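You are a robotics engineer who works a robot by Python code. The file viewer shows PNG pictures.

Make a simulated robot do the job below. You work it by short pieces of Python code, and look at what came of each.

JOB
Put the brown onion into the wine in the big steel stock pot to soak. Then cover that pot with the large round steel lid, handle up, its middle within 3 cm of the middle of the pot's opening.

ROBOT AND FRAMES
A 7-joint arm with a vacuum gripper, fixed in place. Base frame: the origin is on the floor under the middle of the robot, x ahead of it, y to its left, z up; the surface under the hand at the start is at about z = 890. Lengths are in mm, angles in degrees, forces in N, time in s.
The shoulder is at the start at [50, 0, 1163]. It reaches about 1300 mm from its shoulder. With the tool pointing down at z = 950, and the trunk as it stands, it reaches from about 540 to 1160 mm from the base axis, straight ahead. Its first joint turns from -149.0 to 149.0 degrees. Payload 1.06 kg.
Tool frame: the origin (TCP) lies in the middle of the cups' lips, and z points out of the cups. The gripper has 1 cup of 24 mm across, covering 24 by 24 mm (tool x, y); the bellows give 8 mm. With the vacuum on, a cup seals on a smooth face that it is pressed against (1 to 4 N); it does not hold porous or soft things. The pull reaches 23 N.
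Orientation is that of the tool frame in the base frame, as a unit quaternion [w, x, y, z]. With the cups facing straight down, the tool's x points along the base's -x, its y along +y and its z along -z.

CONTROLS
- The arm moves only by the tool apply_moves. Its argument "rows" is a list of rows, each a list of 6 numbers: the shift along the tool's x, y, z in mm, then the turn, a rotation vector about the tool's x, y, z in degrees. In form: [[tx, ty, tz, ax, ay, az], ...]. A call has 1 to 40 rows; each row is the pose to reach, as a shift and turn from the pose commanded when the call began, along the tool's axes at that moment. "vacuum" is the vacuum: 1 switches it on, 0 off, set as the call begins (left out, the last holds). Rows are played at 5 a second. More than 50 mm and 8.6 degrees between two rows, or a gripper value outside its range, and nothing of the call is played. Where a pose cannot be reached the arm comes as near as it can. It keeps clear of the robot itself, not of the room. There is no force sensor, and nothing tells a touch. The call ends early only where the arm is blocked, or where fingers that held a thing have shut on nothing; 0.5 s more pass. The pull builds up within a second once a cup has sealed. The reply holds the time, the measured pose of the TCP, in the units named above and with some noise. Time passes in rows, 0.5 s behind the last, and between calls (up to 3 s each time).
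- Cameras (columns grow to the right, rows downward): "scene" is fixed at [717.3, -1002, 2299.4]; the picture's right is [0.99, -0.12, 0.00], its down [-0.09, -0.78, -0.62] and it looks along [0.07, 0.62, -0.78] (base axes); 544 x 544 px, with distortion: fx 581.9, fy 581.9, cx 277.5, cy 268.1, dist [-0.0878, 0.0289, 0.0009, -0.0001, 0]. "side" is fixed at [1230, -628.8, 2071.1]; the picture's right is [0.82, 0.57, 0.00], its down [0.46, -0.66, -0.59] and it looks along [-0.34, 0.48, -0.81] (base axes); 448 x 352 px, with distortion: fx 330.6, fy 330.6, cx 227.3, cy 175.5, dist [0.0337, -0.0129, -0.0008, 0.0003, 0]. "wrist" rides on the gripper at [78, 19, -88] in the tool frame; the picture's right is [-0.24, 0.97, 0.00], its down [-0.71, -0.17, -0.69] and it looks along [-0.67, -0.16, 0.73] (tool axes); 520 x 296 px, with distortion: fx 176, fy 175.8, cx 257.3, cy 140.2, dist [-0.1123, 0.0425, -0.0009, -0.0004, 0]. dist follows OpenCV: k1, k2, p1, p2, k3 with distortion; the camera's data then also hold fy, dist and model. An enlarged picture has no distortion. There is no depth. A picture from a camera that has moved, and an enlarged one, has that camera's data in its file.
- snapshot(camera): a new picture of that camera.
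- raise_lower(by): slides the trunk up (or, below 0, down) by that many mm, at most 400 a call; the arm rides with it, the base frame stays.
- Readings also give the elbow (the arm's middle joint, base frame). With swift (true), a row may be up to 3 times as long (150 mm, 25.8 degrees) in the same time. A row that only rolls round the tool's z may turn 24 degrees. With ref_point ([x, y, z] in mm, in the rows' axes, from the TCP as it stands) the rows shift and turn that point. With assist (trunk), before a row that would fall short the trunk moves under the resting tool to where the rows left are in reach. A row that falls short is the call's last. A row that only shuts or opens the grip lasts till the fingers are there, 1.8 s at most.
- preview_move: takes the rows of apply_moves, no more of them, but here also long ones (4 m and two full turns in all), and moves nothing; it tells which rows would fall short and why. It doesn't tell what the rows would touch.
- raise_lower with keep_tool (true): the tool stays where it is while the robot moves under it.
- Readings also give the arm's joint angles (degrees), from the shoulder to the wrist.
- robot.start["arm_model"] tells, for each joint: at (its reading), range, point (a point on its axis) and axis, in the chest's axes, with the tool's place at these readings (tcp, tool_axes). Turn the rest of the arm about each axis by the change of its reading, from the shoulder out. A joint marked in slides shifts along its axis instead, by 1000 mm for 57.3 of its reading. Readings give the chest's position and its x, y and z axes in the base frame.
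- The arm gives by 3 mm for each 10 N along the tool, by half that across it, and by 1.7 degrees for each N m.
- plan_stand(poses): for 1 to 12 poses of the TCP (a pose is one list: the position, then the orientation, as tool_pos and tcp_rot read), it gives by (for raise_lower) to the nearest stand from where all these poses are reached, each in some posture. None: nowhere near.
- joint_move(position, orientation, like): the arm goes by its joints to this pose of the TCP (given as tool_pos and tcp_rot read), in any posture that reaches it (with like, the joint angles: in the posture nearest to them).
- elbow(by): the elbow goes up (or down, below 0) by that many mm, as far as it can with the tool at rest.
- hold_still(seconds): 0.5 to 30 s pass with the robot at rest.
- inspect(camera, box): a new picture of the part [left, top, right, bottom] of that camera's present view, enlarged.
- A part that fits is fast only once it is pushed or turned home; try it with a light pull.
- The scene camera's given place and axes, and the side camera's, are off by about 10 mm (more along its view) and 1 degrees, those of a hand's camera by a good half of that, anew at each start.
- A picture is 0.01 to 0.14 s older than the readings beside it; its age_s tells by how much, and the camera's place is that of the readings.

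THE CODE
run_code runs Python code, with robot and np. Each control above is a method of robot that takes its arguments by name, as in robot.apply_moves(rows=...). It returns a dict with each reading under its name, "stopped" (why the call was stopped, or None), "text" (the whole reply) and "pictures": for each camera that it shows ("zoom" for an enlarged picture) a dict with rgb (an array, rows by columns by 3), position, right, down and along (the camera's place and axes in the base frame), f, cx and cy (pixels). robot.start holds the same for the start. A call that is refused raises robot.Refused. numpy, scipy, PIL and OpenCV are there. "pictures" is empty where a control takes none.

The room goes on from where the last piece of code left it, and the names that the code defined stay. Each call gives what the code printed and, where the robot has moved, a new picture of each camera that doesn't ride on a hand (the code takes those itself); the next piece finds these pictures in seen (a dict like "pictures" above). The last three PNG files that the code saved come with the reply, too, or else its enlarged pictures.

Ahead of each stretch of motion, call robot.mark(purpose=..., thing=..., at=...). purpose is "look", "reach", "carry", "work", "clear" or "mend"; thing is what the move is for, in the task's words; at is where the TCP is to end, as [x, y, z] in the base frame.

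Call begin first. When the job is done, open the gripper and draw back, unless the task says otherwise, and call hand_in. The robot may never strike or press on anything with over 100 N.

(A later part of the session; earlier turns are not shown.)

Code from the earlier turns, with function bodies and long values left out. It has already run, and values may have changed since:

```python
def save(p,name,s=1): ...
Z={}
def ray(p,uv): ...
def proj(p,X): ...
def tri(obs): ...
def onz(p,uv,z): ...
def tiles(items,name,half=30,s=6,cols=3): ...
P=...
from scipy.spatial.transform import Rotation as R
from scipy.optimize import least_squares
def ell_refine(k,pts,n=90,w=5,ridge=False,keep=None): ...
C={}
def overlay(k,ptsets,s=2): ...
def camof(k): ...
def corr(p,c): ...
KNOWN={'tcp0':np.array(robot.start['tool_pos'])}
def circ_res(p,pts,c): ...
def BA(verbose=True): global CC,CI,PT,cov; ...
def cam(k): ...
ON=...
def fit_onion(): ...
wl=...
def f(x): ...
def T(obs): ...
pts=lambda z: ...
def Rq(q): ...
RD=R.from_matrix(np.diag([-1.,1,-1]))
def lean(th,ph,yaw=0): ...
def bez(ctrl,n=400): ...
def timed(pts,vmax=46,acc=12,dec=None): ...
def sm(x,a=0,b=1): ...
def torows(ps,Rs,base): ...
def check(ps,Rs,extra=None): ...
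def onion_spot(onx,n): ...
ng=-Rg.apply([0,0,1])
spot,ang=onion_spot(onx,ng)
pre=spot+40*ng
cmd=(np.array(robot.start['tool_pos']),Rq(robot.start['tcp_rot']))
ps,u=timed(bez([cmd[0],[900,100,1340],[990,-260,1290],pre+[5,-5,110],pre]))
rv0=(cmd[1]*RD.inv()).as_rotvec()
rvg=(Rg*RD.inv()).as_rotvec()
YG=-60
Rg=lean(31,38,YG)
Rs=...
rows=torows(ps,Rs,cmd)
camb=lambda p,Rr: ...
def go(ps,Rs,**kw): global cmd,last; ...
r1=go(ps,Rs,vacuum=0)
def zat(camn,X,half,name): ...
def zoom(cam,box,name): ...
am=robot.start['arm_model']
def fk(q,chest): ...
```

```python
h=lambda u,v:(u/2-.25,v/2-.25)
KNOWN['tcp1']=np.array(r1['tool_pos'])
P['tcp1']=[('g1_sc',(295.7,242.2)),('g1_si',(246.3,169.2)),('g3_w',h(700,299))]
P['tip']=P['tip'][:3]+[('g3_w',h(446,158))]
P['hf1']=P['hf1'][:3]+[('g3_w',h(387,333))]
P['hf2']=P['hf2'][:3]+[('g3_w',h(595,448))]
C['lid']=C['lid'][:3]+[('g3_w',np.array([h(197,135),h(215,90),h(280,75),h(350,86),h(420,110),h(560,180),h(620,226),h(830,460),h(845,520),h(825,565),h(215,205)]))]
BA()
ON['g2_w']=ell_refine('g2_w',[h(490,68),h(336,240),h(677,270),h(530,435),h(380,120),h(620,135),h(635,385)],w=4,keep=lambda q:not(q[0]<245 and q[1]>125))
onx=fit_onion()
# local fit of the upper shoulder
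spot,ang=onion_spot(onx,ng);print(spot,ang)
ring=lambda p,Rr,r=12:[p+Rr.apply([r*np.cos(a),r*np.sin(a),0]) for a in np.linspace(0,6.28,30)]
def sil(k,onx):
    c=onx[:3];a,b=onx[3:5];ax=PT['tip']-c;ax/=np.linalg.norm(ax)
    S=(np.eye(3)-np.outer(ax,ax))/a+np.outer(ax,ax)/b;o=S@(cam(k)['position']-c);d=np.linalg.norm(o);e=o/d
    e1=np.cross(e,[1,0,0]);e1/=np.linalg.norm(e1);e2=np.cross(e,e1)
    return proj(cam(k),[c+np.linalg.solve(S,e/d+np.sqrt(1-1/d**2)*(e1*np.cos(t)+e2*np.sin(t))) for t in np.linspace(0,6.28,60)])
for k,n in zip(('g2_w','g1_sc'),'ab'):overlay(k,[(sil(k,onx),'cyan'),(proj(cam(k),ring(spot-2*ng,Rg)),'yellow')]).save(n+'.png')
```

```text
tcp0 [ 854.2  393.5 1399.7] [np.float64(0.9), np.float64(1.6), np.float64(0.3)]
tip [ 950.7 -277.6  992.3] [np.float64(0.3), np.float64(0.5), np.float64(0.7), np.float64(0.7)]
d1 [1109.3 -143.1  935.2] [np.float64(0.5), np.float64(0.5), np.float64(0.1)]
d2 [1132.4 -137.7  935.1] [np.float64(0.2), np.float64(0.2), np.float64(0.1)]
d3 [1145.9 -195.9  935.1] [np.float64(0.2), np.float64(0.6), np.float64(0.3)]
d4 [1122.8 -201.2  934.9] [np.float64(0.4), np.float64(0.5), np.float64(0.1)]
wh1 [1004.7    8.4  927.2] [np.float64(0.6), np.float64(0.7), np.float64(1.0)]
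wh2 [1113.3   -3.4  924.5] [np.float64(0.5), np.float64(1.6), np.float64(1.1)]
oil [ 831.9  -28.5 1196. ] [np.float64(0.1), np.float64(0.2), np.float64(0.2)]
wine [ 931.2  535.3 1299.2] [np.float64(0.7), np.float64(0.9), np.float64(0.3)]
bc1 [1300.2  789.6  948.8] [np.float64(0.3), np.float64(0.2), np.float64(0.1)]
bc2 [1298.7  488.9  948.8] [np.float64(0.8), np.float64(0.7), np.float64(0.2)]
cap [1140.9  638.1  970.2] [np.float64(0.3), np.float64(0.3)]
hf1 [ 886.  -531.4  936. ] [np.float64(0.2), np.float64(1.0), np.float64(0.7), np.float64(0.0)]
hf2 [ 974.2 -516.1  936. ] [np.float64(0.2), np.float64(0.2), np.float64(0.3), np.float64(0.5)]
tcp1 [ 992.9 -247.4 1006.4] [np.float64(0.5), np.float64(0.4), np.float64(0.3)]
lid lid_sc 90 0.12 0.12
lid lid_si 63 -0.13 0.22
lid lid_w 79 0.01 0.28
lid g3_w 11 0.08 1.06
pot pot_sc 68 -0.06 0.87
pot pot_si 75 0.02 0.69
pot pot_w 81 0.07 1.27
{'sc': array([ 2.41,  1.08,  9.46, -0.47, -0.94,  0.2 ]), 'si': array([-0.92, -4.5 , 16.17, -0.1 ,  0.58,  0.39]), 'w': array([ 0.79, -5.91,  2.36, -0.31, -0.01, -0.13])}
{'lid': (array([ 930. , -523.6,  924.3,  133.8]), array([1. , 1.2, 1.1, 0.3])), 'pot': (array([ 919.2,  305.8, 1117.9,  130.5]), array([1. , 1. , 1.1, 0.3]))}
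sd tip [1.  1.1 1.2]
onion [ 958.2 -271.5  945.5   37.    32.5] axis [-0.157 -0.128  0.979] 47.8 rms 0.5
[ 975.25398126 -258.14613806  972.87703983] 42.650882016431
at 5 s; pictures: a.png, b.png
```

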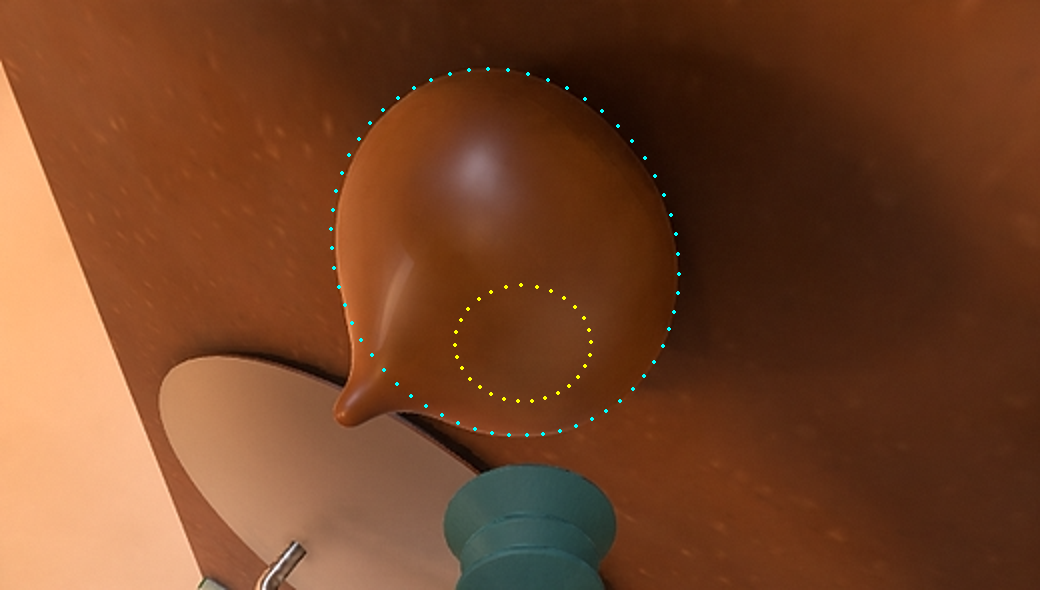

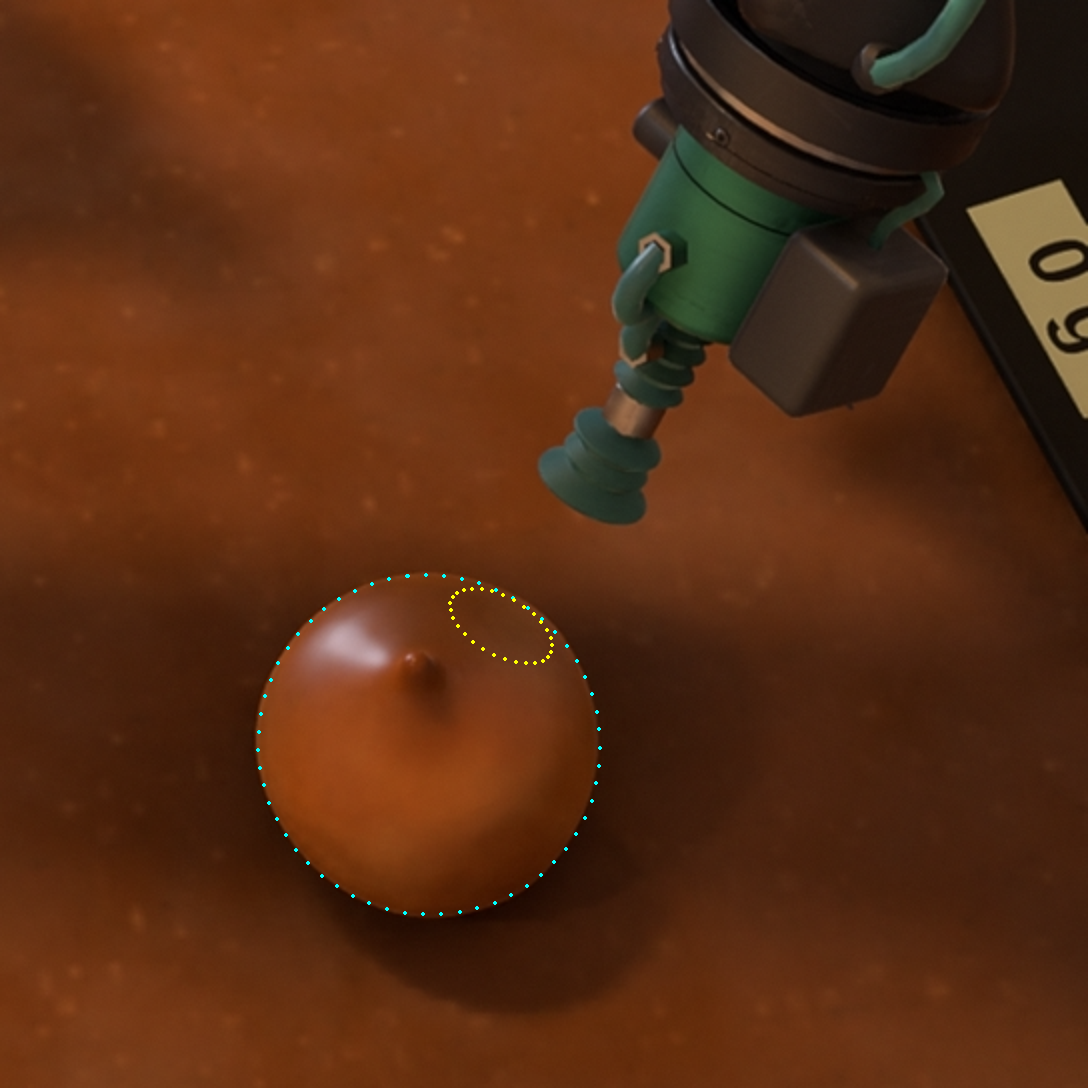

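```python
cmd=(PT['tcp1'].copy(),cmd[1])
tgt=spot-5.5*ng
robot.mark(purpose='reach',thing='brown onion',at=tgt.round(1).tolist())
ps=np.array([cmd[0]+(tgt-cmd[0])*t for t in (.18,.45,.68,.82,.93,1.0)])
r2=go(ps,[Rg]*len(ps),vacuum=1)
zat('scene',(pre+spot)/2,45,'h1_sc');zat('side',(pre+spot)/2,30,'h1_si');zoom('wrist',[150,40,360,190],'h1_w')
for k in ('h1_sc','h1_si','h1_w'):overlay(k,[(sil(k,onx),'cyan'),(proj(cam(k),ring(np.array(r2['tool_pos']),Rg)),'yellow'),(proj(cam(k),PT['tip']),'lime')]).save(k+'.png')
```

```text
t: 6.7
tool_pos: [974.2, -258.5, 969.5]
tcp_rot: [-0.099, 0.48, 0.836, -0.249]
joint angles: [11.2, 88.5, 14.5, 16.6, -24.4, -108.2, 45.0]
elbow: [954.9, -179.3, 1134.8]
joints allow a turn about the tool's z of: [120.0, -50.0]
trunk travel left (down, up): [-658.0, 52.0]
chest position: [-1.1, 0.0, 1162.3]
chest axes: [[1.0, 0.0003, 0.0004], [-0.0003, 1.0, -0.0003], [-0.0004, 0.0003, 1.0]]
stopped None
err [1.2 1.4 1.3] [-0.12 -0.    0.3 ]
at 7 s; pictures: scene, side, h1_sc.png, h1_si.png, h1_w.png
```

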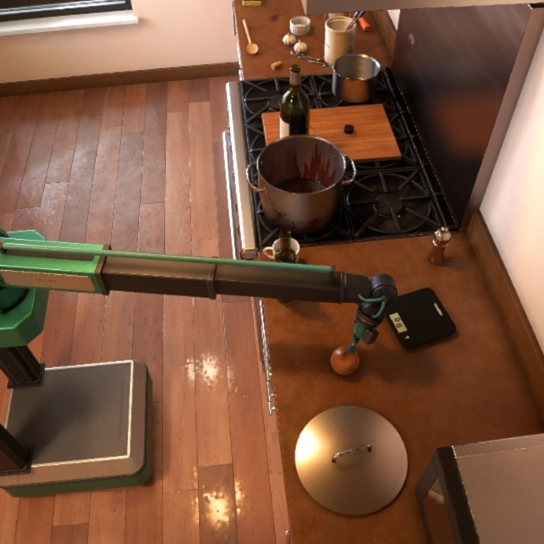

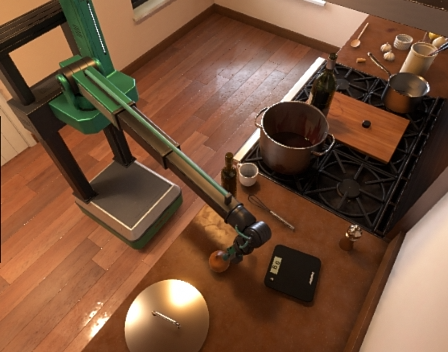

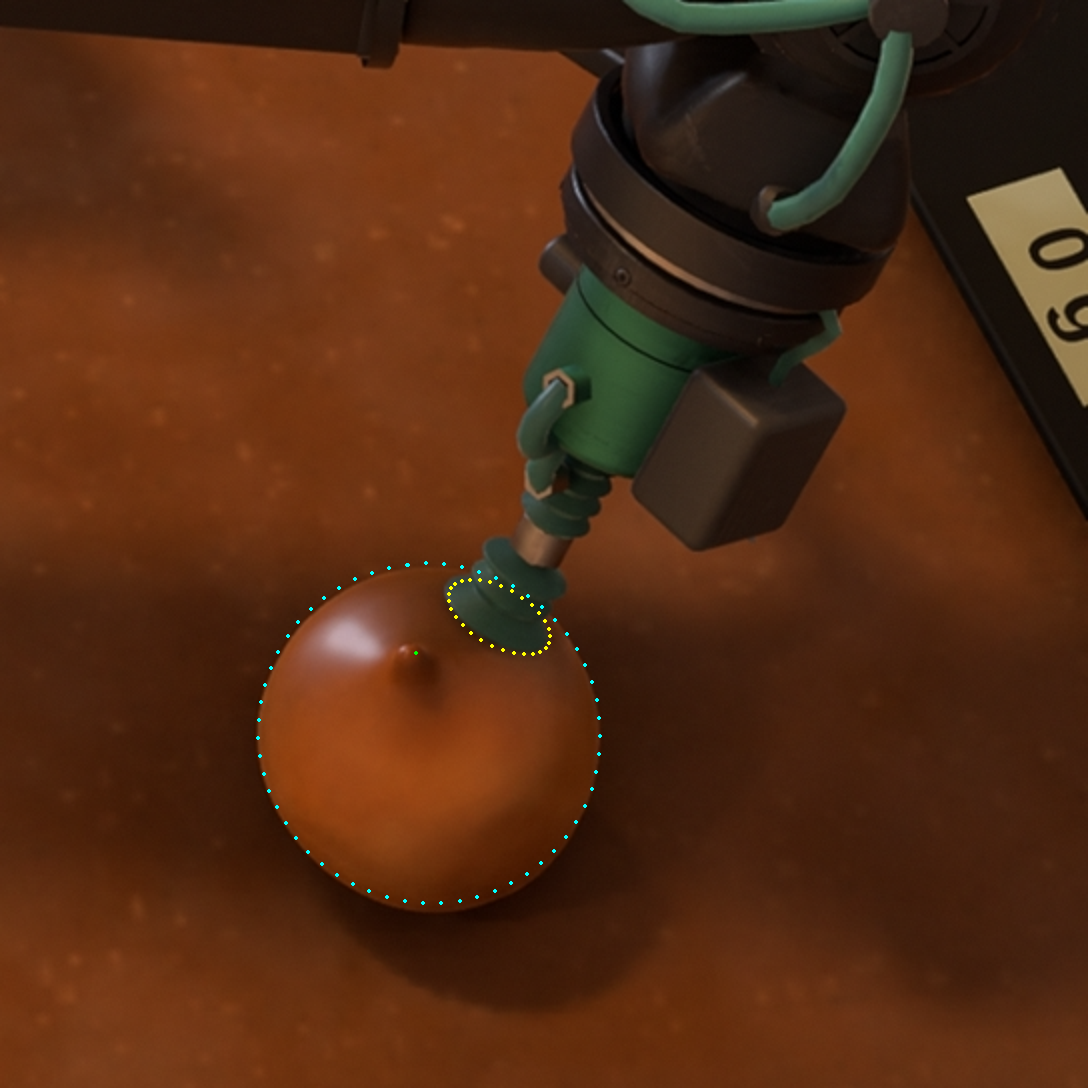

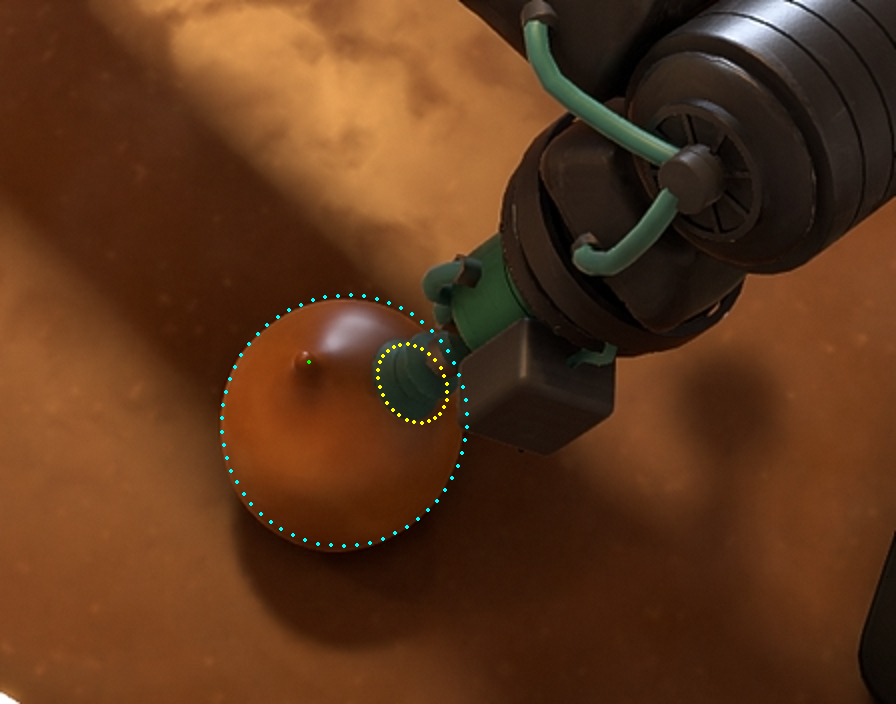

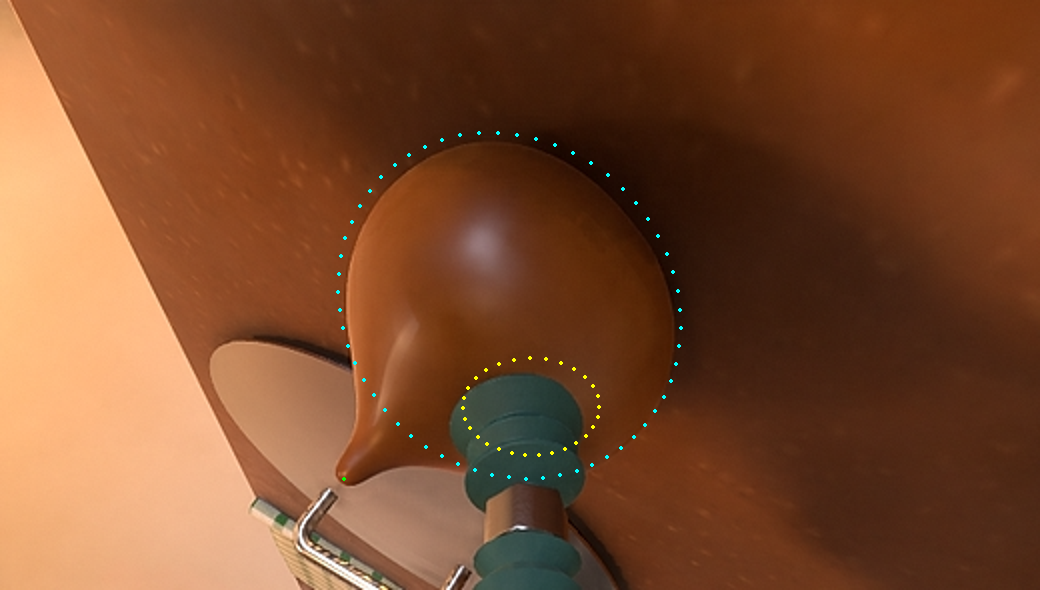

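```python
POT=CI['pot'].copy()
robot.mark(purpose='carry',thing='brown onion',at=[round(POT[0]),round(POT[1]),1003])
p0=cmd[0].copy()
ps=np.array([p0+[0.06*d,0.04*d,d] for d in (2,8,19,34,48,55)])
r3=go(ps,[lean(t,38,YG) for t in (31,31,30.3,29,27.7,27)])
zat('scene',cmd[0]-[0,0,20],45,'h2_sc');zat('side',cmd[0]-[0,0,20],30,'h2_si');zoom('wrist',[150,40,360,190],'h2_w');
```

```text
t: 8.4
tool_pos: [976.5, -258.7, 1022.5]
tcp_rot: [-0.087, 0.486, 0.843, -0.214]
joint angles: [11.6, 91.8, 14.3, 16.4, -21.2, -108.6, 44.5]
elbow: [945.4, -187.4, 1193.0]
joints allow a turn about the tool's z of: [120.0, -50.0]
trunk travel left (down, up): [-658.0, 52.0]
chest position: [-0.5, -0.2, 1162.1]
chest axes: [[1.0, 0.0, -0.0002], [0.0, 1.0, -0.0001], [0.0002, 0.0001, 1.0]]
stopped None
err [ 0.2 -1.  -0.7] [ 0.24 -0.18  0.05]
at 8 s; pictures: scene, side, h2_sc.png, h2_si.png, h2_w.png
```

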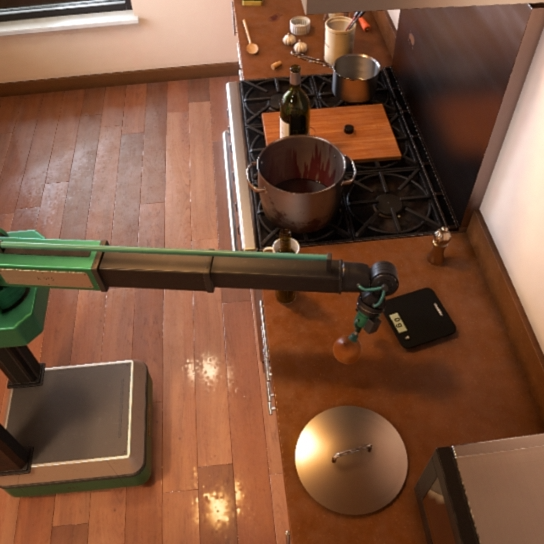

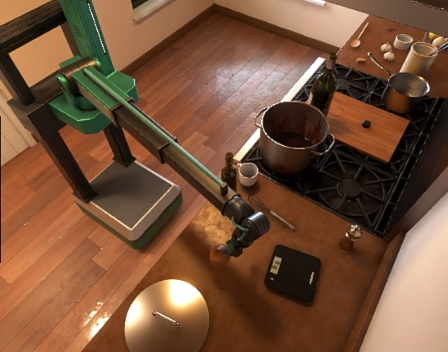

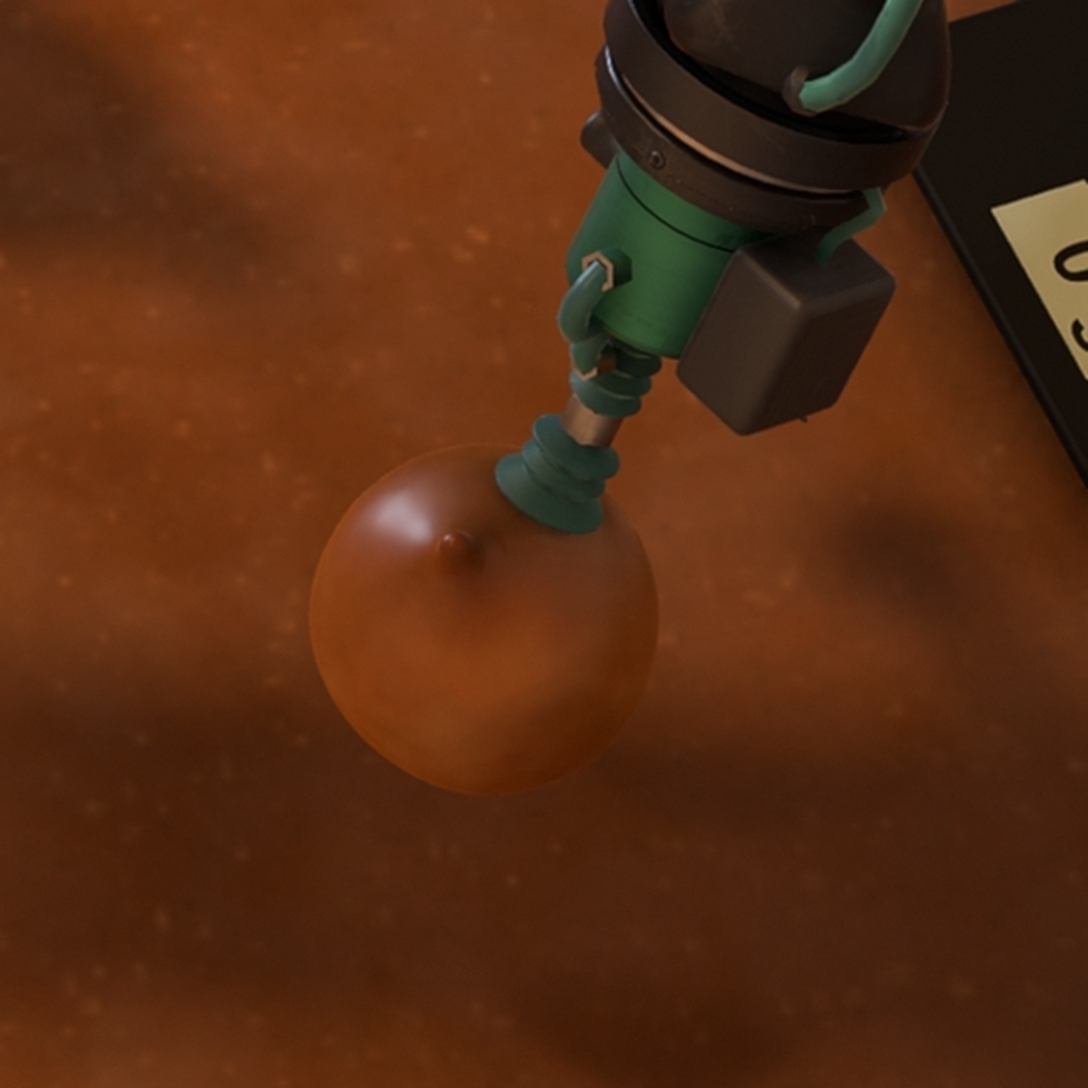

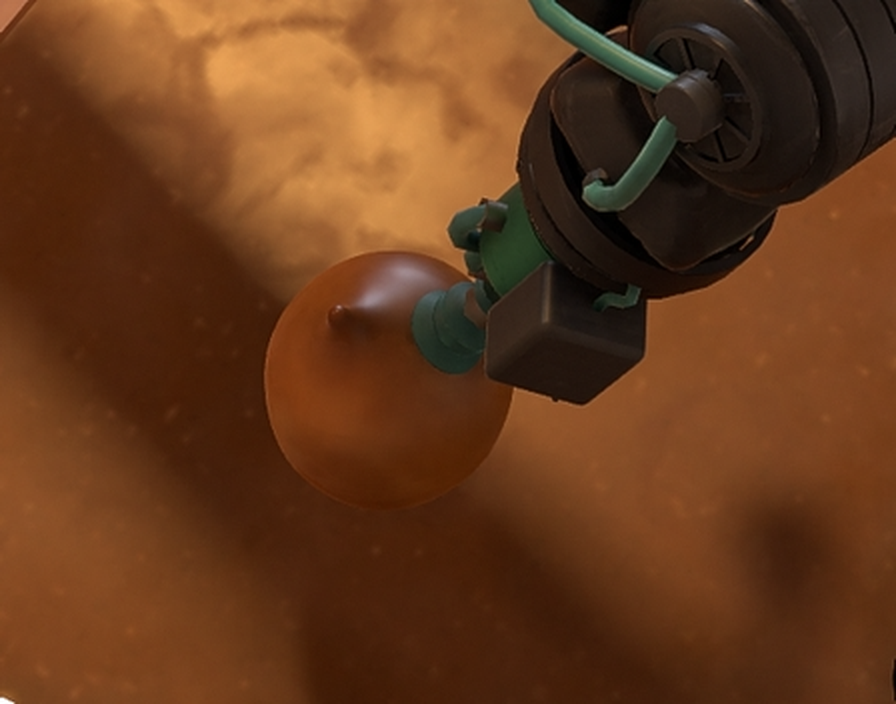

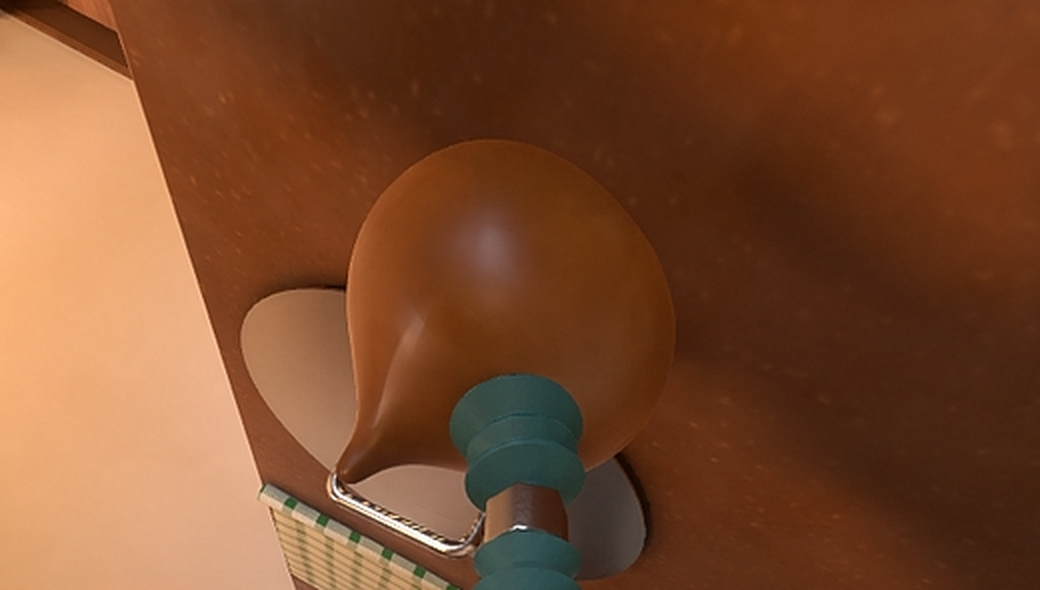

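```python
from scipy.interpolate import BSpline
def bsp(ctrl,n=600,k=3):
    c=np.array(ctrl,float);m=len(c);t=np.r_[np.zeros(k),np.linspace(0,1,m-k+1),np.ones(k)]
    return BSpline(t,c,k)(np.linspace(0,1,n))
p0=cmd[0].copy();px,py=POT[:2]
ps,u=timed(bsp([p0,p0+[0,0,90],[968,-190,1235],[945,30,1265],[px,py-25,1265],[px,py,1170],[px,py,1045]]),vmax=44,acc=9,dec=8)
Rs=[lean(27*(1-sm(x,-0.02,.33)),38,YG) for x in u]
onb=lambda p,Rr:camb(p,Rr)+[(p+Rr.apply([0,0,31]),38)]
check(ps,Rs,onb)
R0=lean(0,0,YG)
print(robot.preview_move(rows=torows(list(ps)+[np.array([px,py,1000])],Rs+[R0],cmd))['text'])
print(max(np.degrees((a.inv()*b).magnitude()) for a,b in zip(Rs,Rs[1:])))
```

```text
[ 976. -258. 1028.] pitch 108.8 L 1016 {'oil': 62, 'wine': 610, 'rim': 298}
[ 976. -257. 1042.] pitch 109.2 L 1015 {'oil': 65, 'wine': 611, 'rim': 301}
[ 976. -255. 1065.] pitch 109.6 L 1013 {'oil': 71, 'wine': 613, 'rim': 302}
[ 975. -249. 1095.] pitch 109.6 L 1008 {'oil': 82, 'wine': 616, 'rim': 301}
[ 974. -236. 1133.] pitch 109.1 L 999 {'oil': 101, 'wine': 609, 'rim': 300}
[ 971. -214. 1170.] pitch 108.2 L 988 {'oil': 120, 'wine': 594, 'rim': 297}
[ 968. -183. 1200.] pitch 107.0 L 975 {'oil': 126, 'wine': 572, 'rim': 289}
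[ 964. -147. 1223.] pitch 106.2 L 962 {'oil': 119, 'wine': 544, 'rim': 276}
[ 959. -107. 1239.] pitch 106.3 L 954 {'oil': 95, 'wine': 509, 'rim': 255}
[ 955.  -65. 1249.] pitch 107.1 L 949 {'oil': 77, 'wine': 471, 'rim': 219}
[ 951.  -22. 1255.] pitch 107.6 L 945 {'oil': 70, 'wine': 432, 'rim': 183}
[ 946.   20. 1259.] pitch 107.9 L 942 {'oil': 78, 'wine': 393, 'rim': 148}
[ 942.   63. 1262.] pitch 108.1 L 940 {'oil': 97, 'wine': 353, 'rim': 117}
[ 937.  106. 1263.] pitch 108.1 L 940 {'oil': 124, 'wine': 311, 'rim': 91}
[ 933.  149. 1262.] pitch 108.0 L 942 {'oil': 157, 'wine': 268, 'rim': 74}
[ 929.  192. 1257.] pitch 107.7 L 944 {'oil': 192, 'wine': 226, 'rim': 68}
[ 925.  234. 1246.] pitch 107.0 L 946 {'oil': 225, 'wine': 184, 'rim': 72}
[ 921.  270. 1224.] pitch 105.5 L 947 {'oil': 252, 'wine': 146, 'rim': 79}
[ 920.  292. 1187.] pitch 103.3 L 943 {'oil': 250, 'wine': 118, 'rim': 81}
[ 919.  301. 1145.] pitch 100.8 L 937 {'oil': 243, 'wine': 95, 'rim': 83}
[ 919.  304. 1110.] pitch 98.6 L 931 {'oil': 236, 'wine': 87, 'rim': 61}
[ 919.  305. 1082.] pitch 96.9 L 928 {'oil': 231, 'wine': 85, 'rim': 39}
[ 919.  306. 1062.] pitch 95.7 L 926 {'oil': 227, 'wine': 85, 'rim': 25}
[ 919.  306. 1050.] pitch 94.9 L 925 {'oil': 226, 'wine': 85, 'rim': 19}
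[ 919.  306. 1045.] pitch 94.7 L 924 {'oil': 225, 'wine': 85, 'rim': 18}
every row is in reach
5.771413275638865
at 8 s; pictures: scene, side
```

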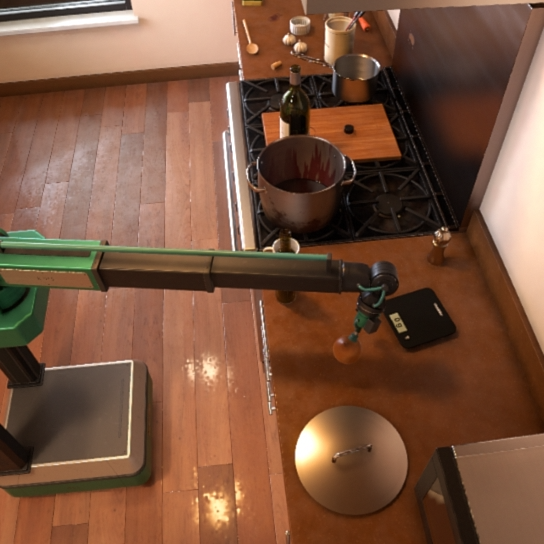

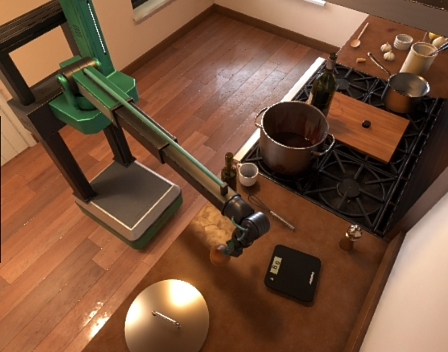

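```python
px,py=POT[0]+5,POT[1]-20
ps,u=timed(bsp([p0,p0+[0,0,90],[968,-190,1235],[947,20,1265],[px,py-25,1265],[px,py,1170],[px,py,1035]]),vmax=44,acc=9,dec=8)
Rs=[lean(27*(1-sm(x,-0.02,.33)),38,YG) for x in u]
robot.mark(purpose='carry',thing='brown onion',at=[round(px),round(py),1002])
r4=go(ps,Rs)
zat('scene',[900,290,1130],75,'p1_sc');zat('side',[900,290,1130],55,'p1_si');zoom('wrist',[0,0,520,296],'p1_w');
```

```text
t: 13.6
tool_pos: [924.1, 286.1, 1034.7]
tcp_rot: [0.001, 0.5, 0.866, 0.0]
joint angles: [-18.1, 94.1, 11.9, 13.5, -0.1, -93.9, 78.1]
elbow: [826.7, 255.1, 1221.3]
joints allow a turn about the tool's z of: [90.0, -250.0]
trunk travel left (down, up): [-658.0, 52.0]
chest position: [-0.6, -0.1, 1162.2]
chest axes: [[1.0, 0.0, -0.0001], [0.0, 1.0, -0.0001], [0.0001, 0.0001, 1.0]]
stopped None
err [-0.1  0.3 -0.3] [-0.06 -0.1  -0.  ]
at 14 s; pictures: scene, side, p1_sc.png, p1_si.png, p1_w.png
```

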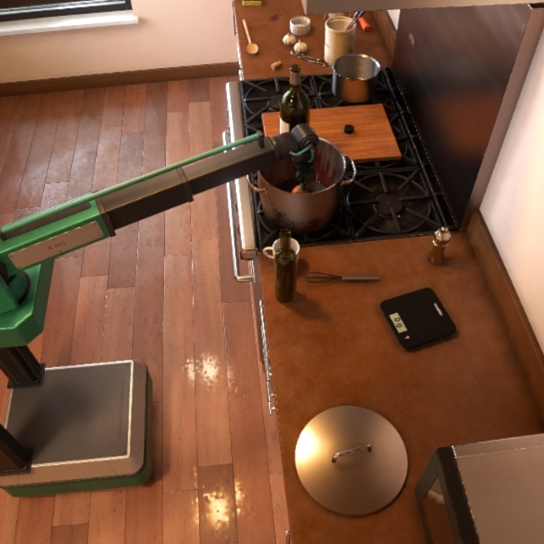

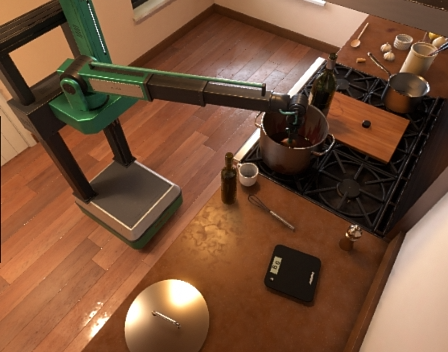

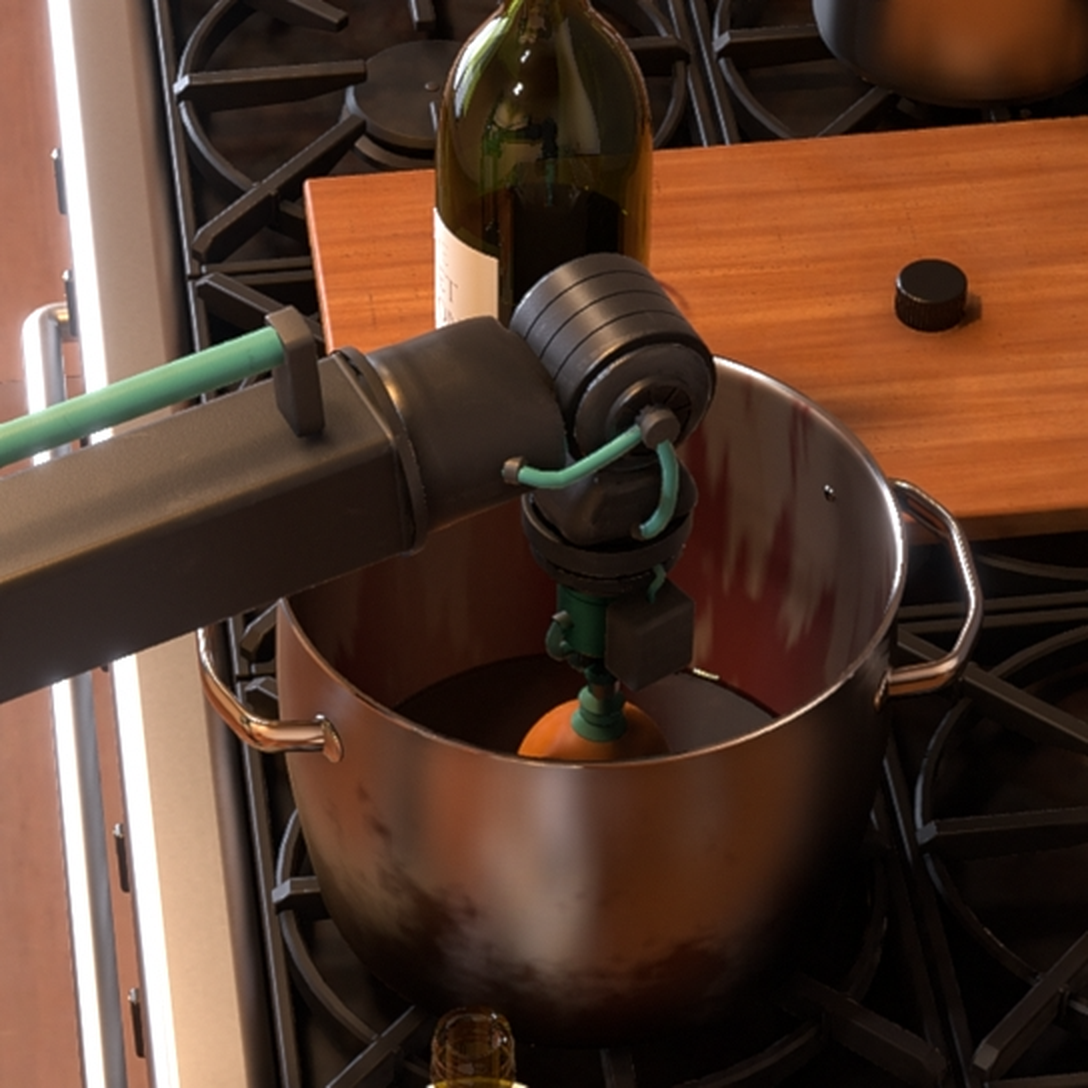

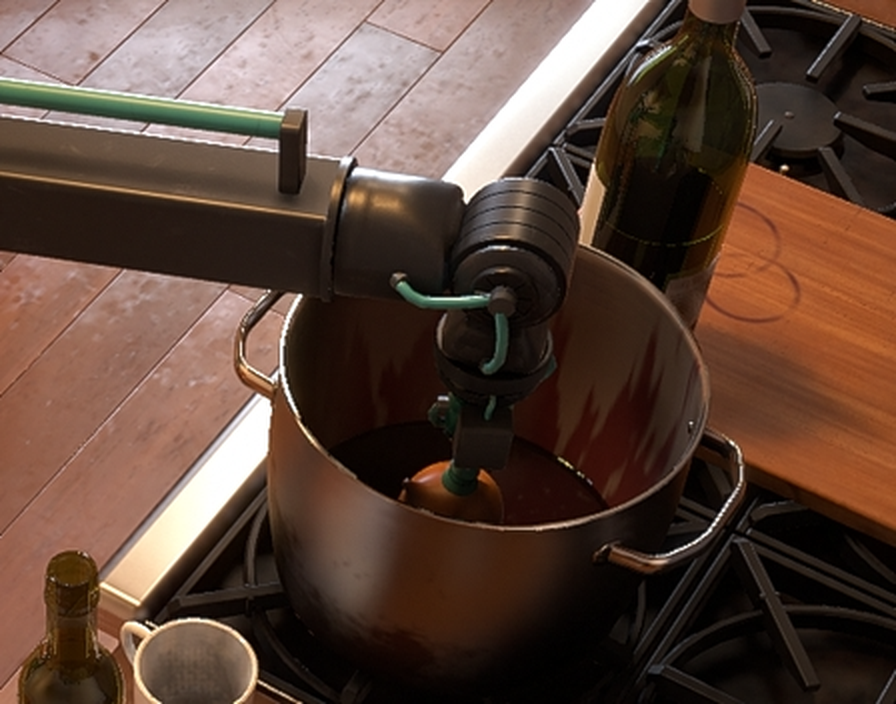

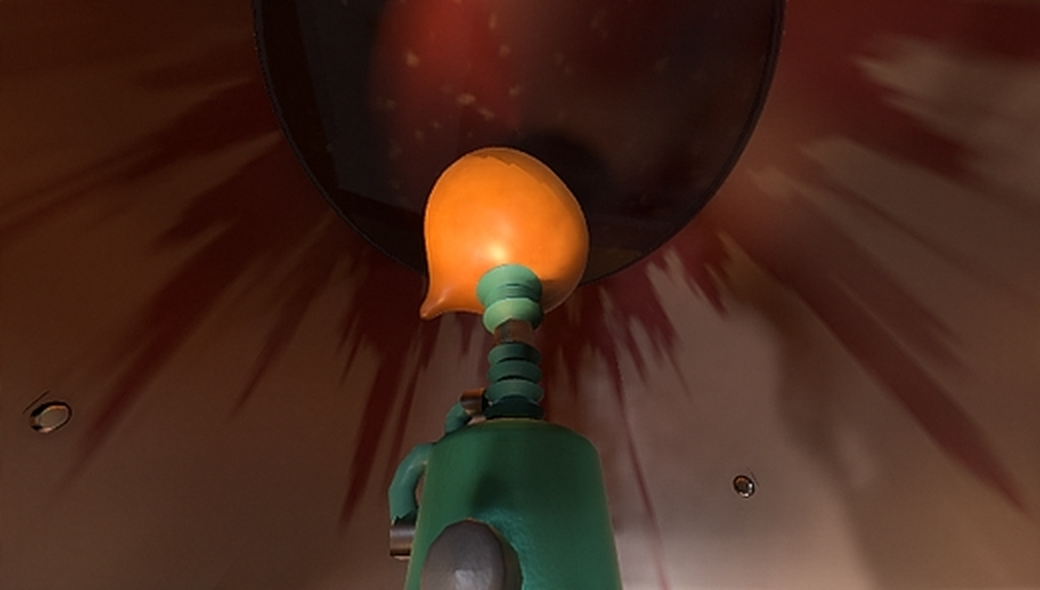

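```python
wl['p1_w']=[h(252,10),h(270,105),h(325,205),h(400,272),h(610,277),h(690,220),h(755,125),h(784,15)]
def f(x): return np.concatenate([circ_res(cam(k),np.array(v,float),x) for k,v in wl.items()])
s=least_squares(f,[919,305,950,120]);print('wine',s.x,s.fun.round(1))
e=ell_refine('p1_w',[h(500,148),h(426,220),h(589,240),h(450,168),h(560,178),h(572,292)],w=3,keep=lambda q:q[1]<115 or q[0]>280)
o=cam('p1_w')['position'];d=np.array([ray(cam('p1_w'),uv)[1] for uv in e])
s=least_squares(lambda c:np.linalg.norm(np.cross(d,c-o),axis=1)-35.5,cmd[0]-[0,0,30]);print('onion centre',s.x,s.x-r4['tool_pos'])
print('from grasp', Rg.inv().apply(onx[:3]+[-.5,-1.5,0]-np.array(r2['tool_pos'])), (spot-onx[:3])@ng)
print('board bottom',T([('b_sc',(505,439.5)),('b_si',(272.5,335.5))]))
```

```text
wine [920.06478698 303.57008809 948.32779977 117.27766706] [-0.4  0.6  0.2 -1.5  0.9 -2.7 -0.8 -3.1  1.  -3.4 -0.5  0.6  0.6  4.
 -2.6  1.3  1.6  2.1  5.4 -1.2 -2.1 -0.5  0.6]
onion centre [ 919.51832967  281.84852136 1004.37841584] [ -4.58167033  -4.25147864 -30.32158416]
from grasp [-2.15858562 -6.22253217 31.91184787] 34.667944461867535
board bottom (array([1299.4,  489.8,  933.5]), [0.2, 0.2])
at 14 s; pictures: none, as the robot has not moved
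```

```python
ps=np.array([[px,py,z] for z in (1030,1021,1012,1006,1003,1002)])
r5=go(ps,[R0]*len(ps))
zoom('wrist',[130,0,390,190],'p2_w');zat('side',[900,290,1130],55,'p2_si');
```

```text
t: 14.9
tool_pos: [924.6, 284.6, 1003.9]
tcp_rot: [0.001, 0.5, 0.866, 0.001]
joint angles: [-18.1, 92.1, 11.8, 13.4, -0.1, -91.9, 78.1]
elbow: [827.6, 252.9, 1193.1]
joints allow a turn about the tool's z of: [90.0, -250.0]
trunk travel left (down, up): [-658.0, 52.0]
chest position: [-1.1, -0.3, 1162.3]
chest axes: [[1.0, 0.0, 0.0004], [0.0, 1.0, 0.0], [-0.0004, 0.0, 1.0]]
stopped None
err [ 0.4 -1.2  1.9] [ 0.04 -0.16 -0.  ]
at 15 s; pictures: scene, side, p2_w.png, p2_si.png
```

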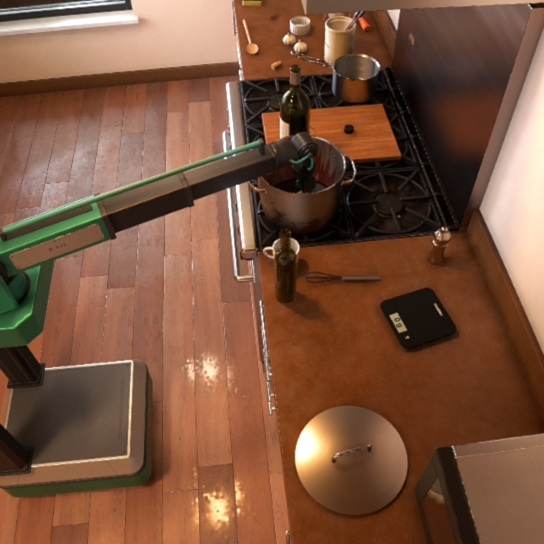

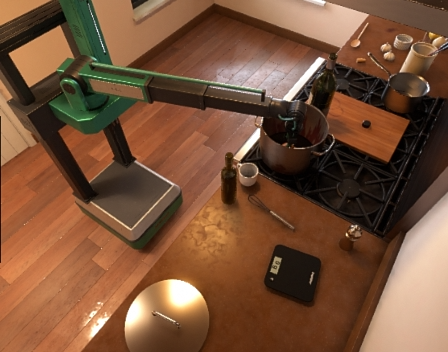

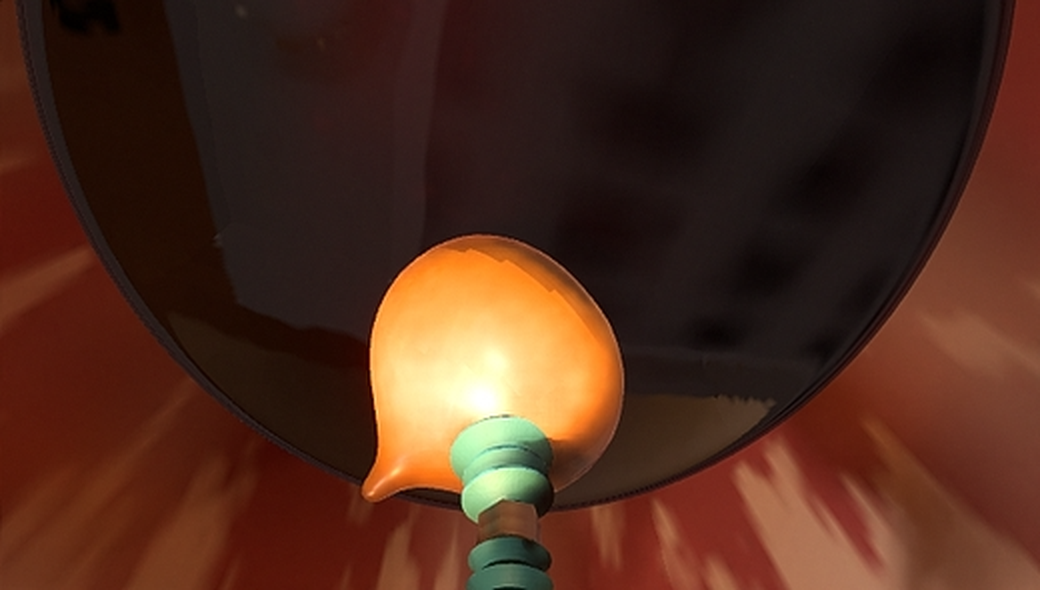

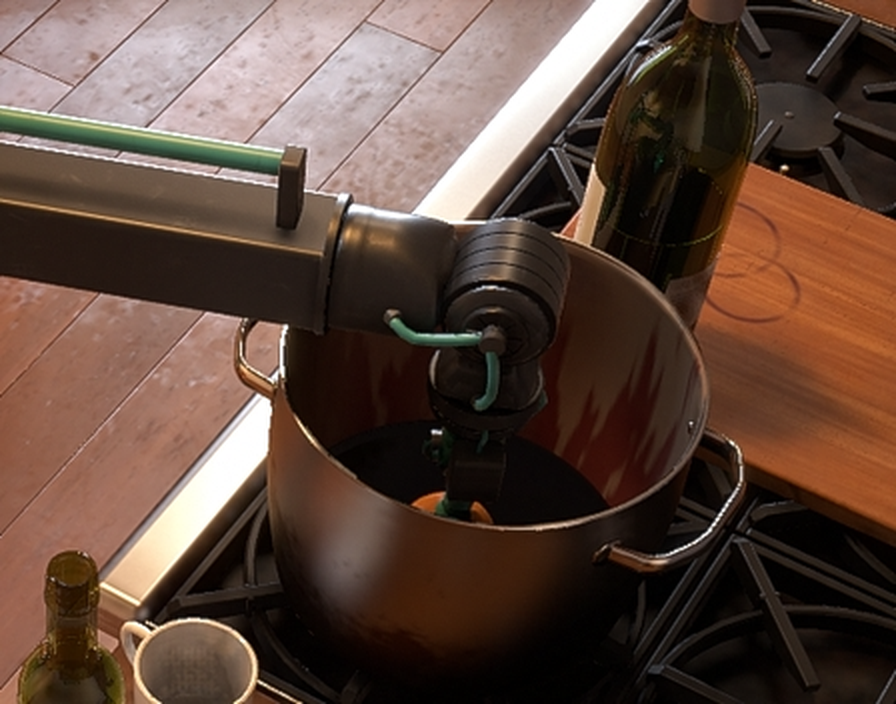

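```python
robot.mark(purpose='clear',thing='brown onion',at=[round(px),round(py)-8,1190])
p0=cmd[0].copy()
up,u=timed(bez([p0,p0+[0,0,120],[px,py-8,1190]]),vmax=44,acc=9,dec=16)
ps=np.r_[[p0,p0,p0],up]
r6=go(ps,[R0]*len(ps),vacuum=0)
zat('scene',[915,290,1130],70,'p3_sc');zat('side',[915,290,1130],48,'p3_si');zoom('wrist',[0,0,520,296],'p3_w');
```

```text
t: 18.2
tool_pos: [923.6, 277.4, 1189.2]
tcp_rot: [0.001, 0.5, 0.866, 0.001]
joint angles: [-17.6, 103.5, 12.5, 14.0, -0.1, -103.3, 77.6]
elbow: [828.6, 249.8, 1357.6]
joints allow a turn about the tool's z of: [90.0, -250.0]
trunk travel left (down, up): [-658.0, 52.0]
chest position: [-0.7, -0.2, 1162.2]
chest axes: [[1.0, 0.0, 0.0], [0.0, 1.0, -0.0001], [0.0, 0.0001, 1.0]]
stopped None
err [-0.6 -0.4 -0.8] [ 0.04 -0.16 -0.  ]
at 18 s; pictures: scene, side, p3_sc.png, p3_si.png, p3_w.png
```

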